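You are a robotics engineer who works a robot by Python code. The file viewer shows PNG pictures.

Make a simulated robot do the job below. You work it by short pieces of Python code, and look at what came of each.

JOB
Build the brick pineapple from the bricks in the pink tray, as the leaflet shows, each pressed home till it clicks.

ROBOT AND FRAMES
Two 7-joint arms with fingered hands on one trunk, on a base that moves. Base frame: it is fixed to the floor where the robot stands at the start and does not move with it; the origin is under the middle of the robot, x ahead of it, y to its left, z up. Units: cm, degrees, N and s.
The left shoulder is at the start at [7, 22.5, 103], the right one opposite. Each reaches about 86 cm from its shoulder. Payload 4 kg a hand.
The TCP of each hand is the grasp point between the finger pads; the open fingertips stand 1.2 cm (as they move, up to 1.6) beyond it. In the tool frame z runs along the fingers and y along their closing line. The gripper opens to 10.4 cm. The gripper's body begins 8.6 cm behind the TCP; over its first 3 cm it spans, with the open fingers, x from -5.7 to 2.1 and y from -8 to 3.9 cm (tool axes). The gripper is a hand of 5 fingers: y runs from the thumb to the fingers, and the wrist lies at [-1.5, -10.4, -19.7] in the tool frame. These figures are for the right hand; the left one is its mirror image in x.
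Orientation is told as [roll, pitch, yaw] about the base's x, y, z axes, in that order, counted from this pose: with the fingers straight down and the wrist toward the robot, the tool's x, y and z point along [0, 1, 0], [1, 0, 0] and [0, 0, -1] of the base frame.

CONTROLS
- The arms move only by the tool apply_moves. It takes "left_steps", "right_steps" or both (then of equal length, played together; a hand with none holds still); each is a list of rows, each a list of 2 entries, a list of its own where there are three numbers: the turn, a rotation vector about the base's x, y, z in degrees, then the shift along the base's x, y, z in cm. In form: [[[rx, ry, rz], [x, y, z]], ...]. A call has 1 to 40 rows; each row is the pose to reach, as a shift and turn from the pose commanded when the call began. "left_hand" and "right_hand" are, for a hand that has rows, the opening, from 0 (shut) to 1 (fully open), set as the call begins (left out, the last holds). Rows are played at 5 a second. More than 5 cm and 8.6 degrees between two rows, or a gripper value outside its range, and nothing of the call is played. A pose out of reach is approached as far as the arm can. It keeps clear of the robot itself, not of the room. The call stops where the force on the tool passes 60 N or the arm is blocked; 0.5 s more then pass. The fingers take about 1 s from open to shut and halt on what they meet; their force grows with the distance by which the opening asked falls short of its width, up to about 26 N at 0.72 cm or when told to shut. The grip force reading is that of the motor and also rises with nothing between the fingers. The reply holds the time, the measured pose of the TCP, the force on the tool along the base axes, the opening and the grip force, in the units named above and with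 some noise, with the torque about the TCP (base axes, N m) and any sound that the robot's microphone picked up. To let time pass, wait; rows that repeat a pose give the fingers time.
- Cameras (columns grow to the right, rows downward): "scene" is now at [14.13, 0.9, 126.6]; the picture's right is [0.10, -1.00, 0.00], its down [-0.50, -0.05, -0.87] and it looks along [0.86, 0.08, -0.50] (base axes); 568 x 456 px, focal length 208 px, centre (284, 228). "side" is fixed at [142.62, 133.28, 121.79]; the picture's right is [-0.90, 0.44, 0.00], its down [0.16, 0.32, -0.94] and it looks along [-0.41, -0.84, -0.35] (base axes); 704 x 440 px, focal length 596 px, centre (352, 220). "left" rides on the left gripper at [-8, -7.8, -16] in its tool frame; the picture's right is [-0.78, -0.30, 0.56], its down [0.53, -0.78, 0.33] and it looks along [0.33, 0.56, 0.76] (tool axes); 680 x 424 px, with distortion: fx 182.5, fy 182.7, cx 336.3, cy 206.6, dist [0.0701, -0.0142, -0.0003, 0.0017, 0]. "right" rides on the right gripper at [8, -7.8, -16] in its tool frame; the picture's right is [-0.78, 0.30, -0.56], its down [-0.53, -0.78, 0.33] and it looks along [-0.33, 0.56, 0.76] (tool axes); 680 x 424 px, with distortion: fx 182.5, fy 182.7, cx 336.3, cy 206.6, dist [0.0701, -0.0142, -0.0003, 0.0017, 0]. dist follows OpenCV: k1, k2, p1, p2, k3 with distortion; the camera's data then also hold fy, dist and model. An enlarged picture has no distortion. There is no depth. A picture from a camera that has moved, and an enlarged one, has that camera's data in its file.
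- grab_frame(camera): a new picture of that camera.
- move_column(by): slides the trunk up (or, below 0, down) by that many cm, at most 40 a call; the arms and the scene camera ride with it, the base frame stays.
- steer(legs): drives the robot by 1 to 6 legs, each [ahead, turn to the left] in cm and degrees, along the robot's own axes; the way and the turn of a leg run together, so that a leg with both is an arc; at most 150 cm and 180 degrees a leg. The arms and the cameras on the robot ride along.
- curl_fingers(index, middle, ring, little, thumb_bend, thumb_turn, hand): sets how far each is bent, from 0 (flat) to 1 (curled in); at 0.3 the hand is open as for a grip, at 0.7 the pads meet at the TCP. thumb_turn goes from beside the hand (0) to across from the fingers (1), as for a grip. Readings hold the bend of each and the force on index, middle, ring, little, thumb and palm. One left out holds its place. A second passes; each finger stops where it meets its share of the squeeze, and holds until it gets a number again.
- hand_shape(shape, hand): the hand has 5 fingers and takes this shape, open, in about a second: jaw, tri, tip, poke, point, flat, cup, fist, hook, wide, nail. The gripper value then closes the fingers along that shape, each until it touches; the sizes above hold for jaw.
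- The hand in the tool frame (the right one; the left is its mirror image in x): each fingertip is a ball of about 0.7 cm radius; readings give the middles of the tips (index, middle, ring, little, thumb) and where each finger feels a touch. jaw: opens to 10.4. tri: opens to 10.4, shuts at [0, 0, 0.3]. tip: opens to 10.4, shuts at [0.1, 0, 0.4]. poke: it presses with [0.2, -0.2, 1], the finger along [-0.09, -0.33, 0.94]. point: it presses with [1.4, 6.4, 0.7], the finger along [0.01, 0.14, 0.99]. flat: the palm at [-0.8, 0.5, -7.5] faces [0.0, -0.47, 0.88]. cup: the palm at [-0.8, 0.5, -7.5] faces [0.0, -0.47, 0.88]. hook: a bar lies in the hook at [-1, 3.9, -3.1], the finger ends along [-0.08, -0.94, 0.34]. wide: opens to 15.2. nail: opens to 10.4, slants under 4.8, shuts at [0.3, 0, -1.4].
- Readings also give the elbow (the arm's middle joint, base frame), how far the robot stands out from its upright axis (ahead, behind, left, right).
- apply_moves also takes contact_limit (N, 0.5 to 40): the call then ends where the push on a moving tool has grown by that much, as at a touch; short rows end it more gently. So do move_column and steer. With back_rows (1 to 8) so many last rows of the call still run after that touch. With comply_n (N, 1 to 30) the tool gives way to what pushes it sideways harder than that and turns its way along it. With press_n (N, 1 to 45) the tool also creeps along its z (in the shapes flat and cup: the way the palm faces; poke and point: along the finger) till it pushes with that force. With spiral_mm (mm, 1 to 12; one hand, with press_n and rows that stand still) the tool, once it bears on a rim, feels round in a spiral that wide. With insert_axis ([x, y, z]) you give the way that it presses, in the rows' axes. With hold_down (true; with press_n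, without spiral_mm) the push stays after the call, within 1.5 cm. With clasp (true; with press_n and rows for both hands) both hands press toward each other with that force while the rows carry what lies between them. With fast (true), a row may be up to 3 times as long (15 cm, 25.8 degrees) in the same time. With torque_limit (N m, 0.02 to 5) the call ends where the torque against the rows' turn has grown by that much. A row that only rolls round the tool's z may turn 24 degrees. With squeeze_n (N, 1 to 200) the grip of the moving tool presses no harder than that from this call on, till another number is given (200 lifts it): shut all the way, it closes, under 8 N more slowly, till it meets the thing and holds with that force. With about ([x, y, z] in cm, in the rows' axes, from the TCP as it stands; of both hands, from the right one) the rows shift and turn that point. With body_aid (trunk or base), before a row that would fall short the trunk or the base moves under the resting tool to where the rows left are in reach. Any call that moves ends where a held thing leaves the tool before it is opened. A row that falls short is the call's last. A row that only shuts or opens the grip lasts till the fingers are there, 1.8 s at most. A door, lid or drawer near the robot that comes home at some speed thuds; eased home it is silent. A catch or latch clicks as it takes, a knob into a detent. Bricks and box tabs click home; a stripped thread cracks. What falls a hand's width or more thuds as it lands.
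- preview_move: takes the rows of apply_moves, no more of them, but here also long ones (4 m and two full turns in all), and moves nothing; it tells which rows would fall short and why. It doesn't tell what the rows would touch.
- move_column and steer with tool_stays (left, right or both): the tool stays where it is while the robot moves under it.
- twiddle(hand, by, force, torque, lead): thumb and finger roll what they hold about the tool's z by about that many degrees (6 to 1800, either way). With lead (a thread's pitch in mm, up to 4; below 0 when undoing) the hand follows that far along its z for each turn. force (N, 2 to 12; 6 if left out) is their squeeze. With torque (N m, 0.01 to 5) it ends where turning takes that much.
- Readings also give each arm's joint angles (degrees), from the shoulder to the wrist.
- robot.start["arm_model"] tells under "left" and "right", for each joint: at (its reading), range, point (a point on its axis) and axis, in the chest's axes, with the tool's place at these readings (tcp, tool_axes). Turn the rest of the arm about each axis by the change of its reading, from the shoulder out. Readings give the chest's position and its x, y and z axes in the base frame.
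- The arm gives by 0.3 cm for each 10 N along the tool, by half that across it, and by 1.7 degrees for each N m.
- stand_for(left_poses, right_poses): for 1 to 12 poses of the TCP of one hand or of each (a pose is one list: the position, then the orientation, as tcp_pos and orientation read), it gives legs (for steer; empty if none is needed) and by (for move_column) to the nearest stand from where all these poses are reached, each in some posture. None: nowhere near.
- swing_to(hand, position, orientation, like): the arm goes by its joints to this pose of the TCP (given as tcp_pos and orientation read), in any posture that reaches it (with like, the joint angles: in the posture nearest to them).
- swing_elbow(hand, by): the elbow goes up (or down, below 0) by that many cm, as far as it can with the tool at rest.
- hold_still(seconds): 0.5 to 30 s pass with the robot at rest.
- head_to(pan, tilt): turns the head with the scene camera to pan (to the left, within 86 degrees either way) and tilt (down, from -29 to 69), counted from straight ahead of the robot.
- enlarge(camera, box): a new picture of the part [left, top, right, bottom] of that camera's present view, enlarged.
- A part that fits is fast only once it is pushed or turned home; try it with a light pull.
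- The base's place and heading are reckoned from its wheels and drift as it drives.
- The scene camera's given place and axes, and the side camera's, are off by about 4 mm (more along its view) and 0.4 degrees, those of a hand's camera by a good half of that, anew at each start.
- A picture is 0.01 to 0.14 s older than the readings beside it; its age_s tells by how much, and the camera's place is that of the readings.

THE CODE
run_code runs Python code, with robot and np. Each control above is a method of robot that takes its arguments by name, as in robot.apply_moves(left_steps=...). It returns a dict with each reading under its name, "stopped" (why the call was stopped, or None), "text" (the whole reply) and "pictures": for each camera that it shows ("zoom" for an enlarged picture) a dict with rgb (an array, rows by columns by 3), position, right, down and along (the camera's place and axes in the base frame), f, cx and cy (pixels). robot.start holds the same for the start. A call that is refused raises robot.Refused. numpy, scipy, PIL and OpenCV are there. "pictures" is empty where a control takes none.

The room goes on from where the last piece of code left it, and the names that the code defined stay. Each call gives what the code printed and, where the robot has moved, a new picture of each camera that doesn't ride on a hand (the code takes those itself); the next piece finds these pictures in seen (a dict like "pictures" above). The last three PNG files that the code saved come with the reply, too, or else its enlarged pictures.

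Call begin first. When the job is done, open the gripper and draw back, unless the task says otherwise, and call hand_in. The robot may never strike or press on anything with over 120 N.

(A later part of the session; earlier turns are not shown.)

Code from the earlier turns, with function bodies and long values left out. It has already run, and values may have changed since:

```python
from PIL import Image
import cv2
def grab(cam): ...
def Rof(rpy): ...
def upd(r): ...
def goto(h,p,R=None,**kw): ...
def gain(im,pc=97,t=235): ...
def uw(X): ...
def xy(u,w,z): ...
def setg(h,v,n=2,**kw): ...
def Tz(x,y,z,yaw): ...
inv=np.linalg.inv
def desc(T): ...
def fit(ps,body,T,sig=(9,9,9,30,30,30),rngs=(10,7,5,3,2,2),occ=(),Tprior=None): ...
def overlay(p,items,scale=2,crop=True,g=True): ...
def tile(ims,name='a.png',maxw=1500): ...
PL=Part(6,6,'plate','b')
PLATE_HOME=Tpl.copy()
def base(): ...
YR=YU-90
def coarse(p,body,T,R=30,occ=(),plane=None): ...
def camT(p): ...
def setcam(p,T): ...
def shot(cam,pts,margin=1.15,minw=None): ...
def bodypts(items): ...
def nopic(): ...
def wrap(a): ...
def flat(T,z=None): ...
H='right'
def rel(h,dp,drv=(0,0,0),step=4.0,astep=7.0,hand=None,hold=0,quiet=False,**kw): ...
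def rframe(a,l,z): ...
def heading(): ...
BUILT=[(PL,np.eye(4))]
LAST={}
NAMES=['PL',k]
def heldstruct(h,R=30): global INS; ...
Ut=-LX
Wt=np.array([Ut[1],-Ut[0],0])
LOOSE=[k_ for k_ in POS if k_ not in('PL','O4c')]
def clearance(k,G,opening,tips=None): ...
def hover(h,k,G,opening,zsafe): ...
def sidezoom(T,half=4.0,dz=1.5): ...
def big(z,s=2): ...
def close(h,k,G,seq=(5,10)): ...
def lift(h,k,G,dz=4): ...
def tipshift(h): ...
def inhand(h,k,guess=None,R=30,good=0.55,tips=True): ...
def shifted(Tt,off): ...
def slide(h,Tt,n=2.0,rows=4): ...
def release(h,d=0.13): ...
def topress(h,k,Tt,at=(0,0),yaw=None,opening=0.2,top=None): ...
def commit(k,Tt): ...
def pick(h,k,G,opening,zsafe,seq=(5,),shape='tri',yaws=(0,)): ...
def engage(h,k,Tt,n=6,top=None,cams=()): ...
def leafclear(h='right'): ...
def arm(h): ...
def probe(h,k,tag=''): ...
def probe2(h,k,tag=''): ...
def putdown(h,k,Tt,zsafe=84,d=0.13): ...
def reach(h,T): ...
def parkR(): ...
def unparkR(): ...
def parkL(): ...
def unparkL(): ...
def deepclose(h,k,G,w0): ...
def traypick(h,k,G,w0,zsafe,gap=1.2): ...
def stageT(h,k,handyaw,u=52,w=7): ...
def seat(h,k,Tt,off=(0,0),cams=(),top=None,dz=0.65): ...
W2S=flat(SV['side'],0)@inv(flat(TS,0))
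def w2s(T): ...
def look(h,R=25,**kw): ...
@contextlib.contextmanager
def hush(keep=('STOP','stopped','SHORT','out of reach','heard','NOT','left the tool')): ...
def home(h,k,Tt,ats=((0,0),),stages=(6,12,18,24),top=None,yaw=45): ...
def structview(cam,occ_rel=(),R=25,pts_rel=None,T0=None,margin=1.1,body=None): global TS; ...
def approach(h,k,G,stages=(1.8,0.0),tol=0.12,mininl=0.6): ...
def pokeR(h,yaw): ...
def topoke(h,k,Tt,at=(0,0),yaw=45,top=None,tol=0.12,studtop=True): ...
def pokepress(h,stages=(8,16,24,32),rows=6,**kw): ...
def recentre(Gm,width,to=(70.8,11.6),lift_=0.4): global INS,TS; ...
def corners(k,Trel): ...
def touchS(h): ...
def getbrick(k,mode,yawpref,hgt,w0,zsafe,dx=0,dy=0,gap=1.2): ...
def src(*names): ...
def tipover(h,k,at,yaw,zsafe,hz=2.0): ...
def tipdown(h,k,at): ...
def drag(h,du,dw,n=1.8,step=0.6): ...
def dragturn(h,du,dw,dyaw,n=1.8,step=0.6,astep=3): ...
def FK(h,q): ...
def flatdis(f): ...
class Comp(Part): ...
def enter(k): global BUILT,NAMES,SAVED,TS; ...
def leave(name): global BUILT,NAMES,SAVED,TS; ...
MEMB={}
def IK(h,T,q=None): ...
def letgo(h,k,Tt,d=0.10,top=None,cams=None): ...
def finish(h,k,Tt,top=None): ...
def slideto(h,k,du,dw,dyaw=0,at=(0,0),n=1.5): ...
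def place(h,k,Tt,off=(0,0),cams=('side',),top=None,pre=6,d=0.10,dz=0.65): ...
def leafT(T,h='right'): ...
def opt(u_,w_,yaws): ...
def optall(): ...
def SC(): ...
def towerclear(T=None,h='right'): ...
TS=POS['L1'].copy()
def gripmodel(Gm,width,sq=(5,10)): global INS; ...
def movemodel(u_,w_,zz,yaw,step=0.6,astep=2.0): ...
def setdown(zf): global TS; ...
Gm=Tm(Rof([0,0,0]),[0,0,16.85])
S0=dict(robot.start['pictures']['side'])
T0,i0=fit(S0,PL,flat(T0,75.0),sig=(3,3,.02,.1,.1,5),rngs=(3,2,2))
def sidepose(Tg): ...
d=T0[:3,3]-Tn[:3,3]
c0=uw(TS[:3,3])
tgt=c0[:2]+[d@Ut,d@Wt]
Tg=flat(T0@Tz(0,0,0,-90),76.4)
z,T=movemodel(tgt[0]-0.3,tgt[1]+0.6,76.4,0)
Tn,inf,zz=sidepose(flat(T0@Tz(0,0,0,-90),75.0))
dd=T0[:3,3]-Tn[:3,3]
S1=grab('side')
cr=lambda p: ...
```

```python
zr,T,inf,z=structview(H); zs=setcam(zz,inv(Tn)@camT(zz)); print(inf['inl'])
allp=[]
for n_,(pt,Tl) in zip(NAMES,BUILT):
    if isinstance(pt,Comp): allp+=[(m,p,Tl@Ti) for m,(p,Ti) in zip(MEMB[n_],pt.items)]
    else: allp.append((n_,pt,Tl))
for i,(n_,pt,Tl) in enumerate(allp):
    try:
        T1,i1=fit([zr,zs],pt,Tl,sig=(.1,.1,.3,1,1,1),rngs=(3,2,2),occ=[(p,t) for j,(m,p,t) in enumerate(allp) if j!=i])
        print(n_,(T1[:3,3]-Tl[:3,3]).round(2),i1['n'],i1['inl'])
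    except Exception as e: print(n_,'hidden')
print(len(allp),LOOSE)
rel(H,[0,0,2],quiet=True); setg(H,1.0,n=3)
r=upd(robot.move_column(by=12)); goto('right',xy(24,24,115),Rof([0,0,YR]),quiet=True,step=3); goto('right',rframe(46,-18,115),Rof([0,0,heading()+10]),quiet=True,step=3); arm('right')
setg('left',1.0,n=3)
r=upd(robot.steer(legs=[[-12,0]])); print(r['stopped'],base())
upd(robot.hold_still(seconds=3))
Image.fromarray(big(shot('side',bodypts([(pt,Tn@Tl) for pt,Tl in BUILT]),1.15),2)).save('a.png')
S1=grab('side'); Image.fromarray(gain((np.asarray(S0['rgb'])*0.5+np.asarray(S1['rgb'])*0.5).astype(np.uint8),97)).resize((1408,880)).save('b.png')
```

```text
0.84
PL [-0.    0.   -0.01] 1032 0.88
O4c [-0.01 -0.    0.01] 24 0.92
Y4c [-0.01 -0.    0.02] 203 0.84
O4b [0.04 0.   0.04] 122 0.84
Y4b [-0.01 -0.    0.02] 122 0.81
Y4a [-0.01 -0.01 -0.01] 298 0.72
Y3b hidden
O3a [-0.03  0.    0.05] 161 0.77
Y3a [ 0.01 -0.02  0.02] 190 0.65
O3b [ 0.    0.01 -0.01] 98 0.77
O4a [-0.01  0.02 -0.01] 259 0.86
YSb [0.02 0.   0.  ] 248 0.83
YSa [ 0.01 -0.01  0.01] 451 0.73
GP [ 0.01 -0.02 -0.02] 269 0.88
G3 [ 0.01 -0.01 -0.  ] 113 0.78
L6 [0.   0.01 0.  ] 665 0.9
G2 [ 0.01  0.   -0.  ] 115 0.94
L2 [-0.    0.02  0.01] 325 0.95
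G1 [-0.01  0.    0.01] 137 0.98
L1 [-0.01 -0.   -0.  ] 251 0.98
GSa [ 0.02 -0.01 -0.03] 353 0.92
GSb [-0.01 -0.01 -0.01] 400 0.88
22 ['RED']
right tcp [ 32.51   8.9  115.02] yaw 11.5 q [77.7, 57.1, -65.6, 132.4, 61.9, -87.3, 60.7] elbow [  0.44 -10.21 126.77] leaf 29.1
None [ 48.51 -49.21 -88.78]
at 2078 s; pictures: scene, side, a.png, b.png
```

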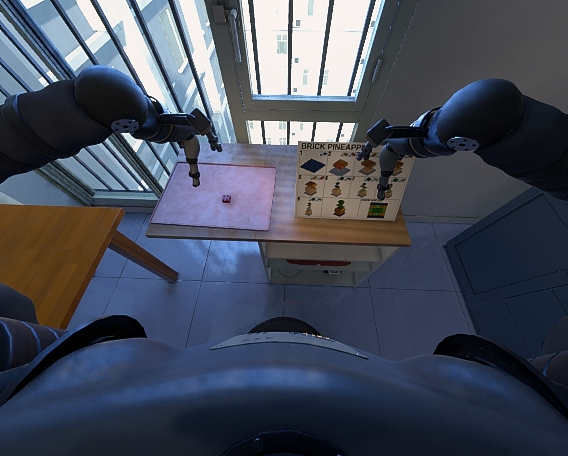

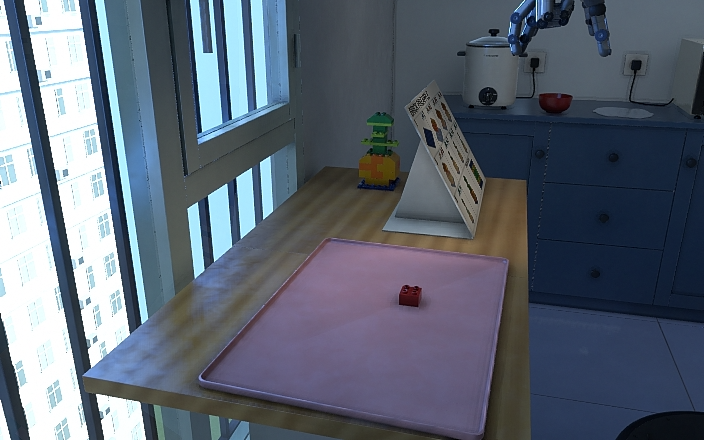

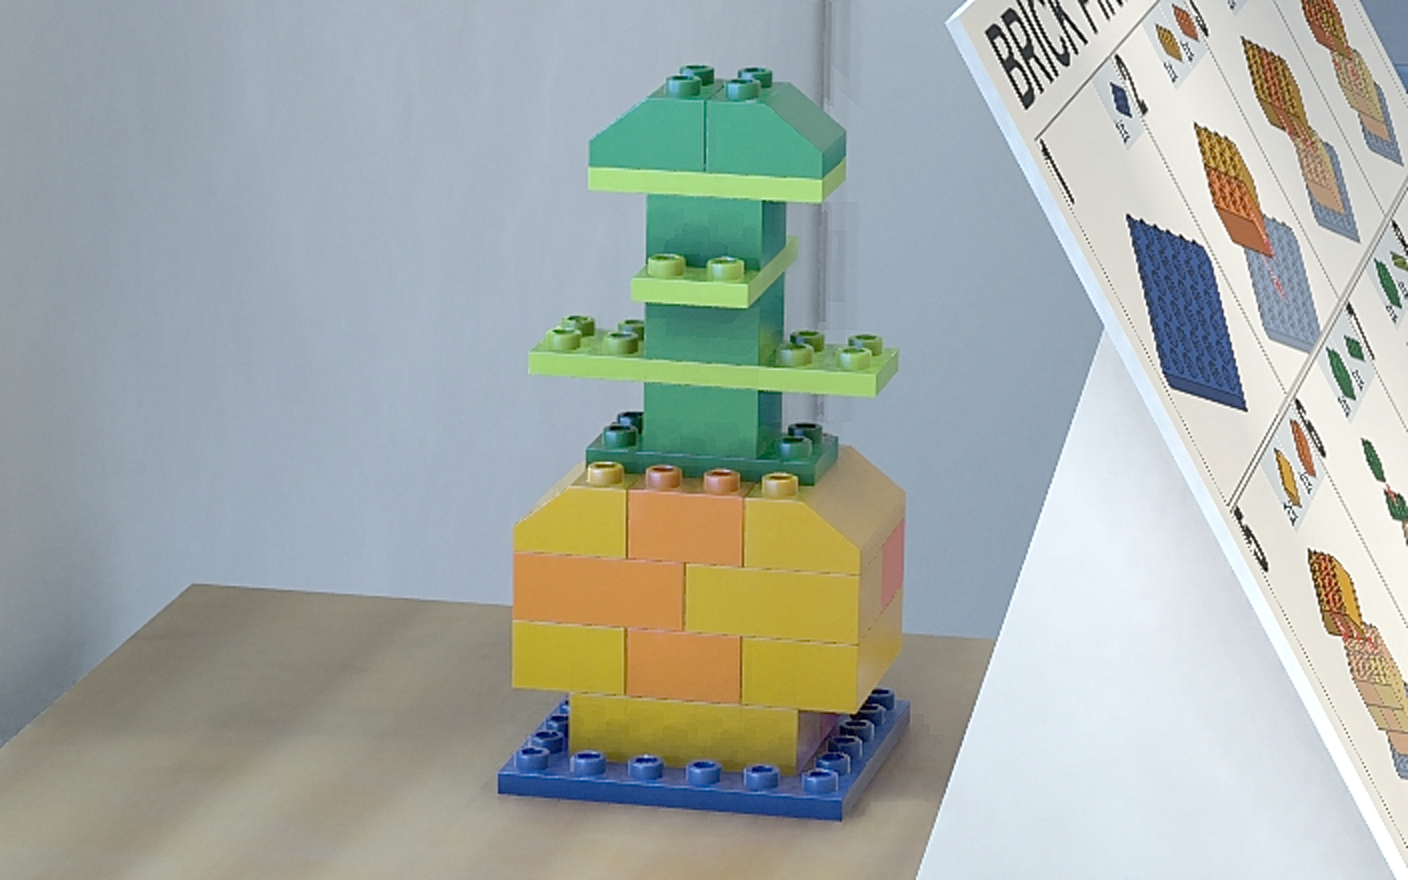

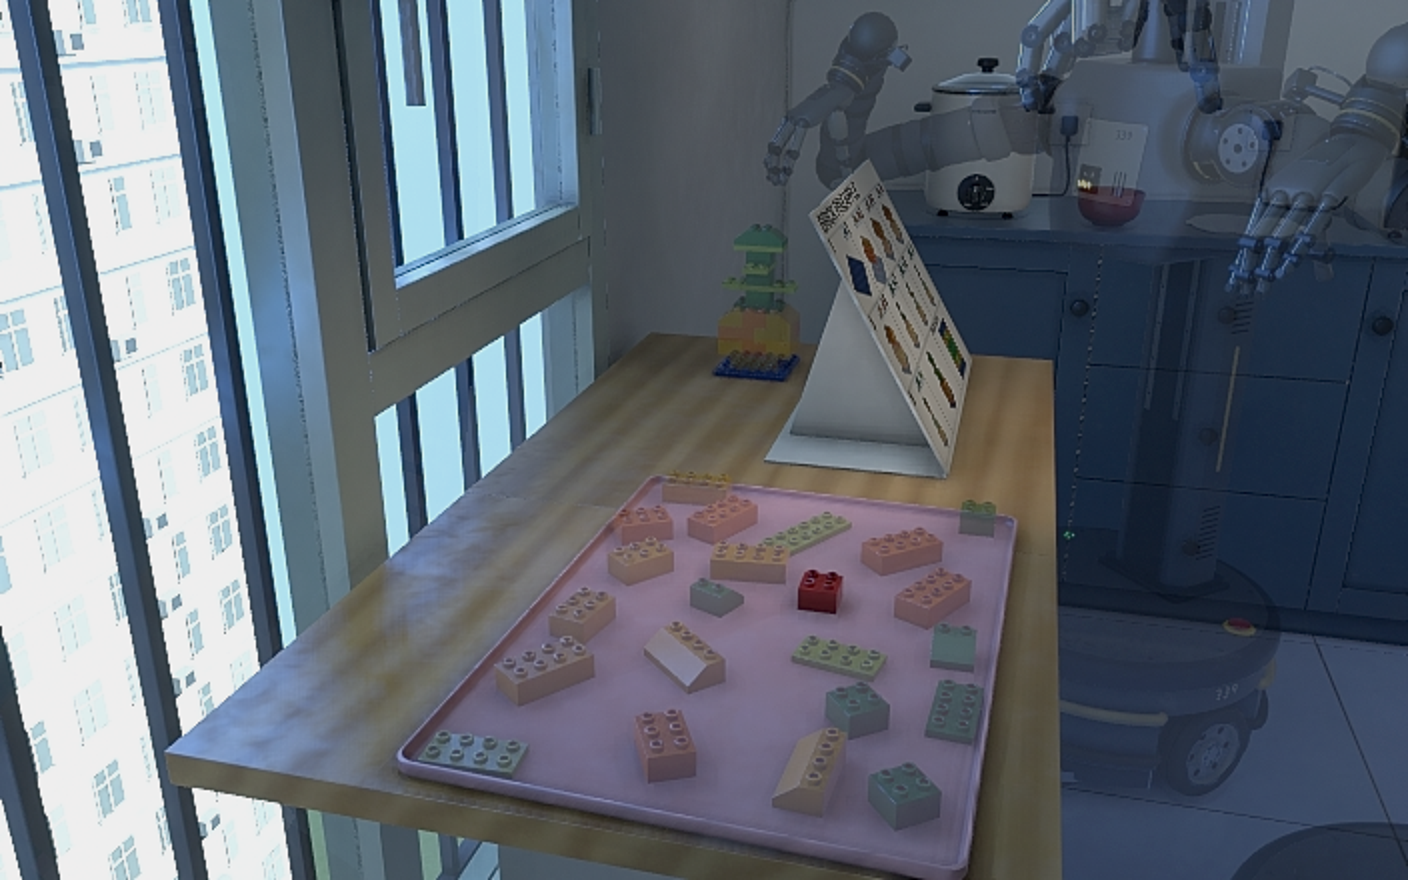

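Request:
hand_in()

```text
Handed in.
```

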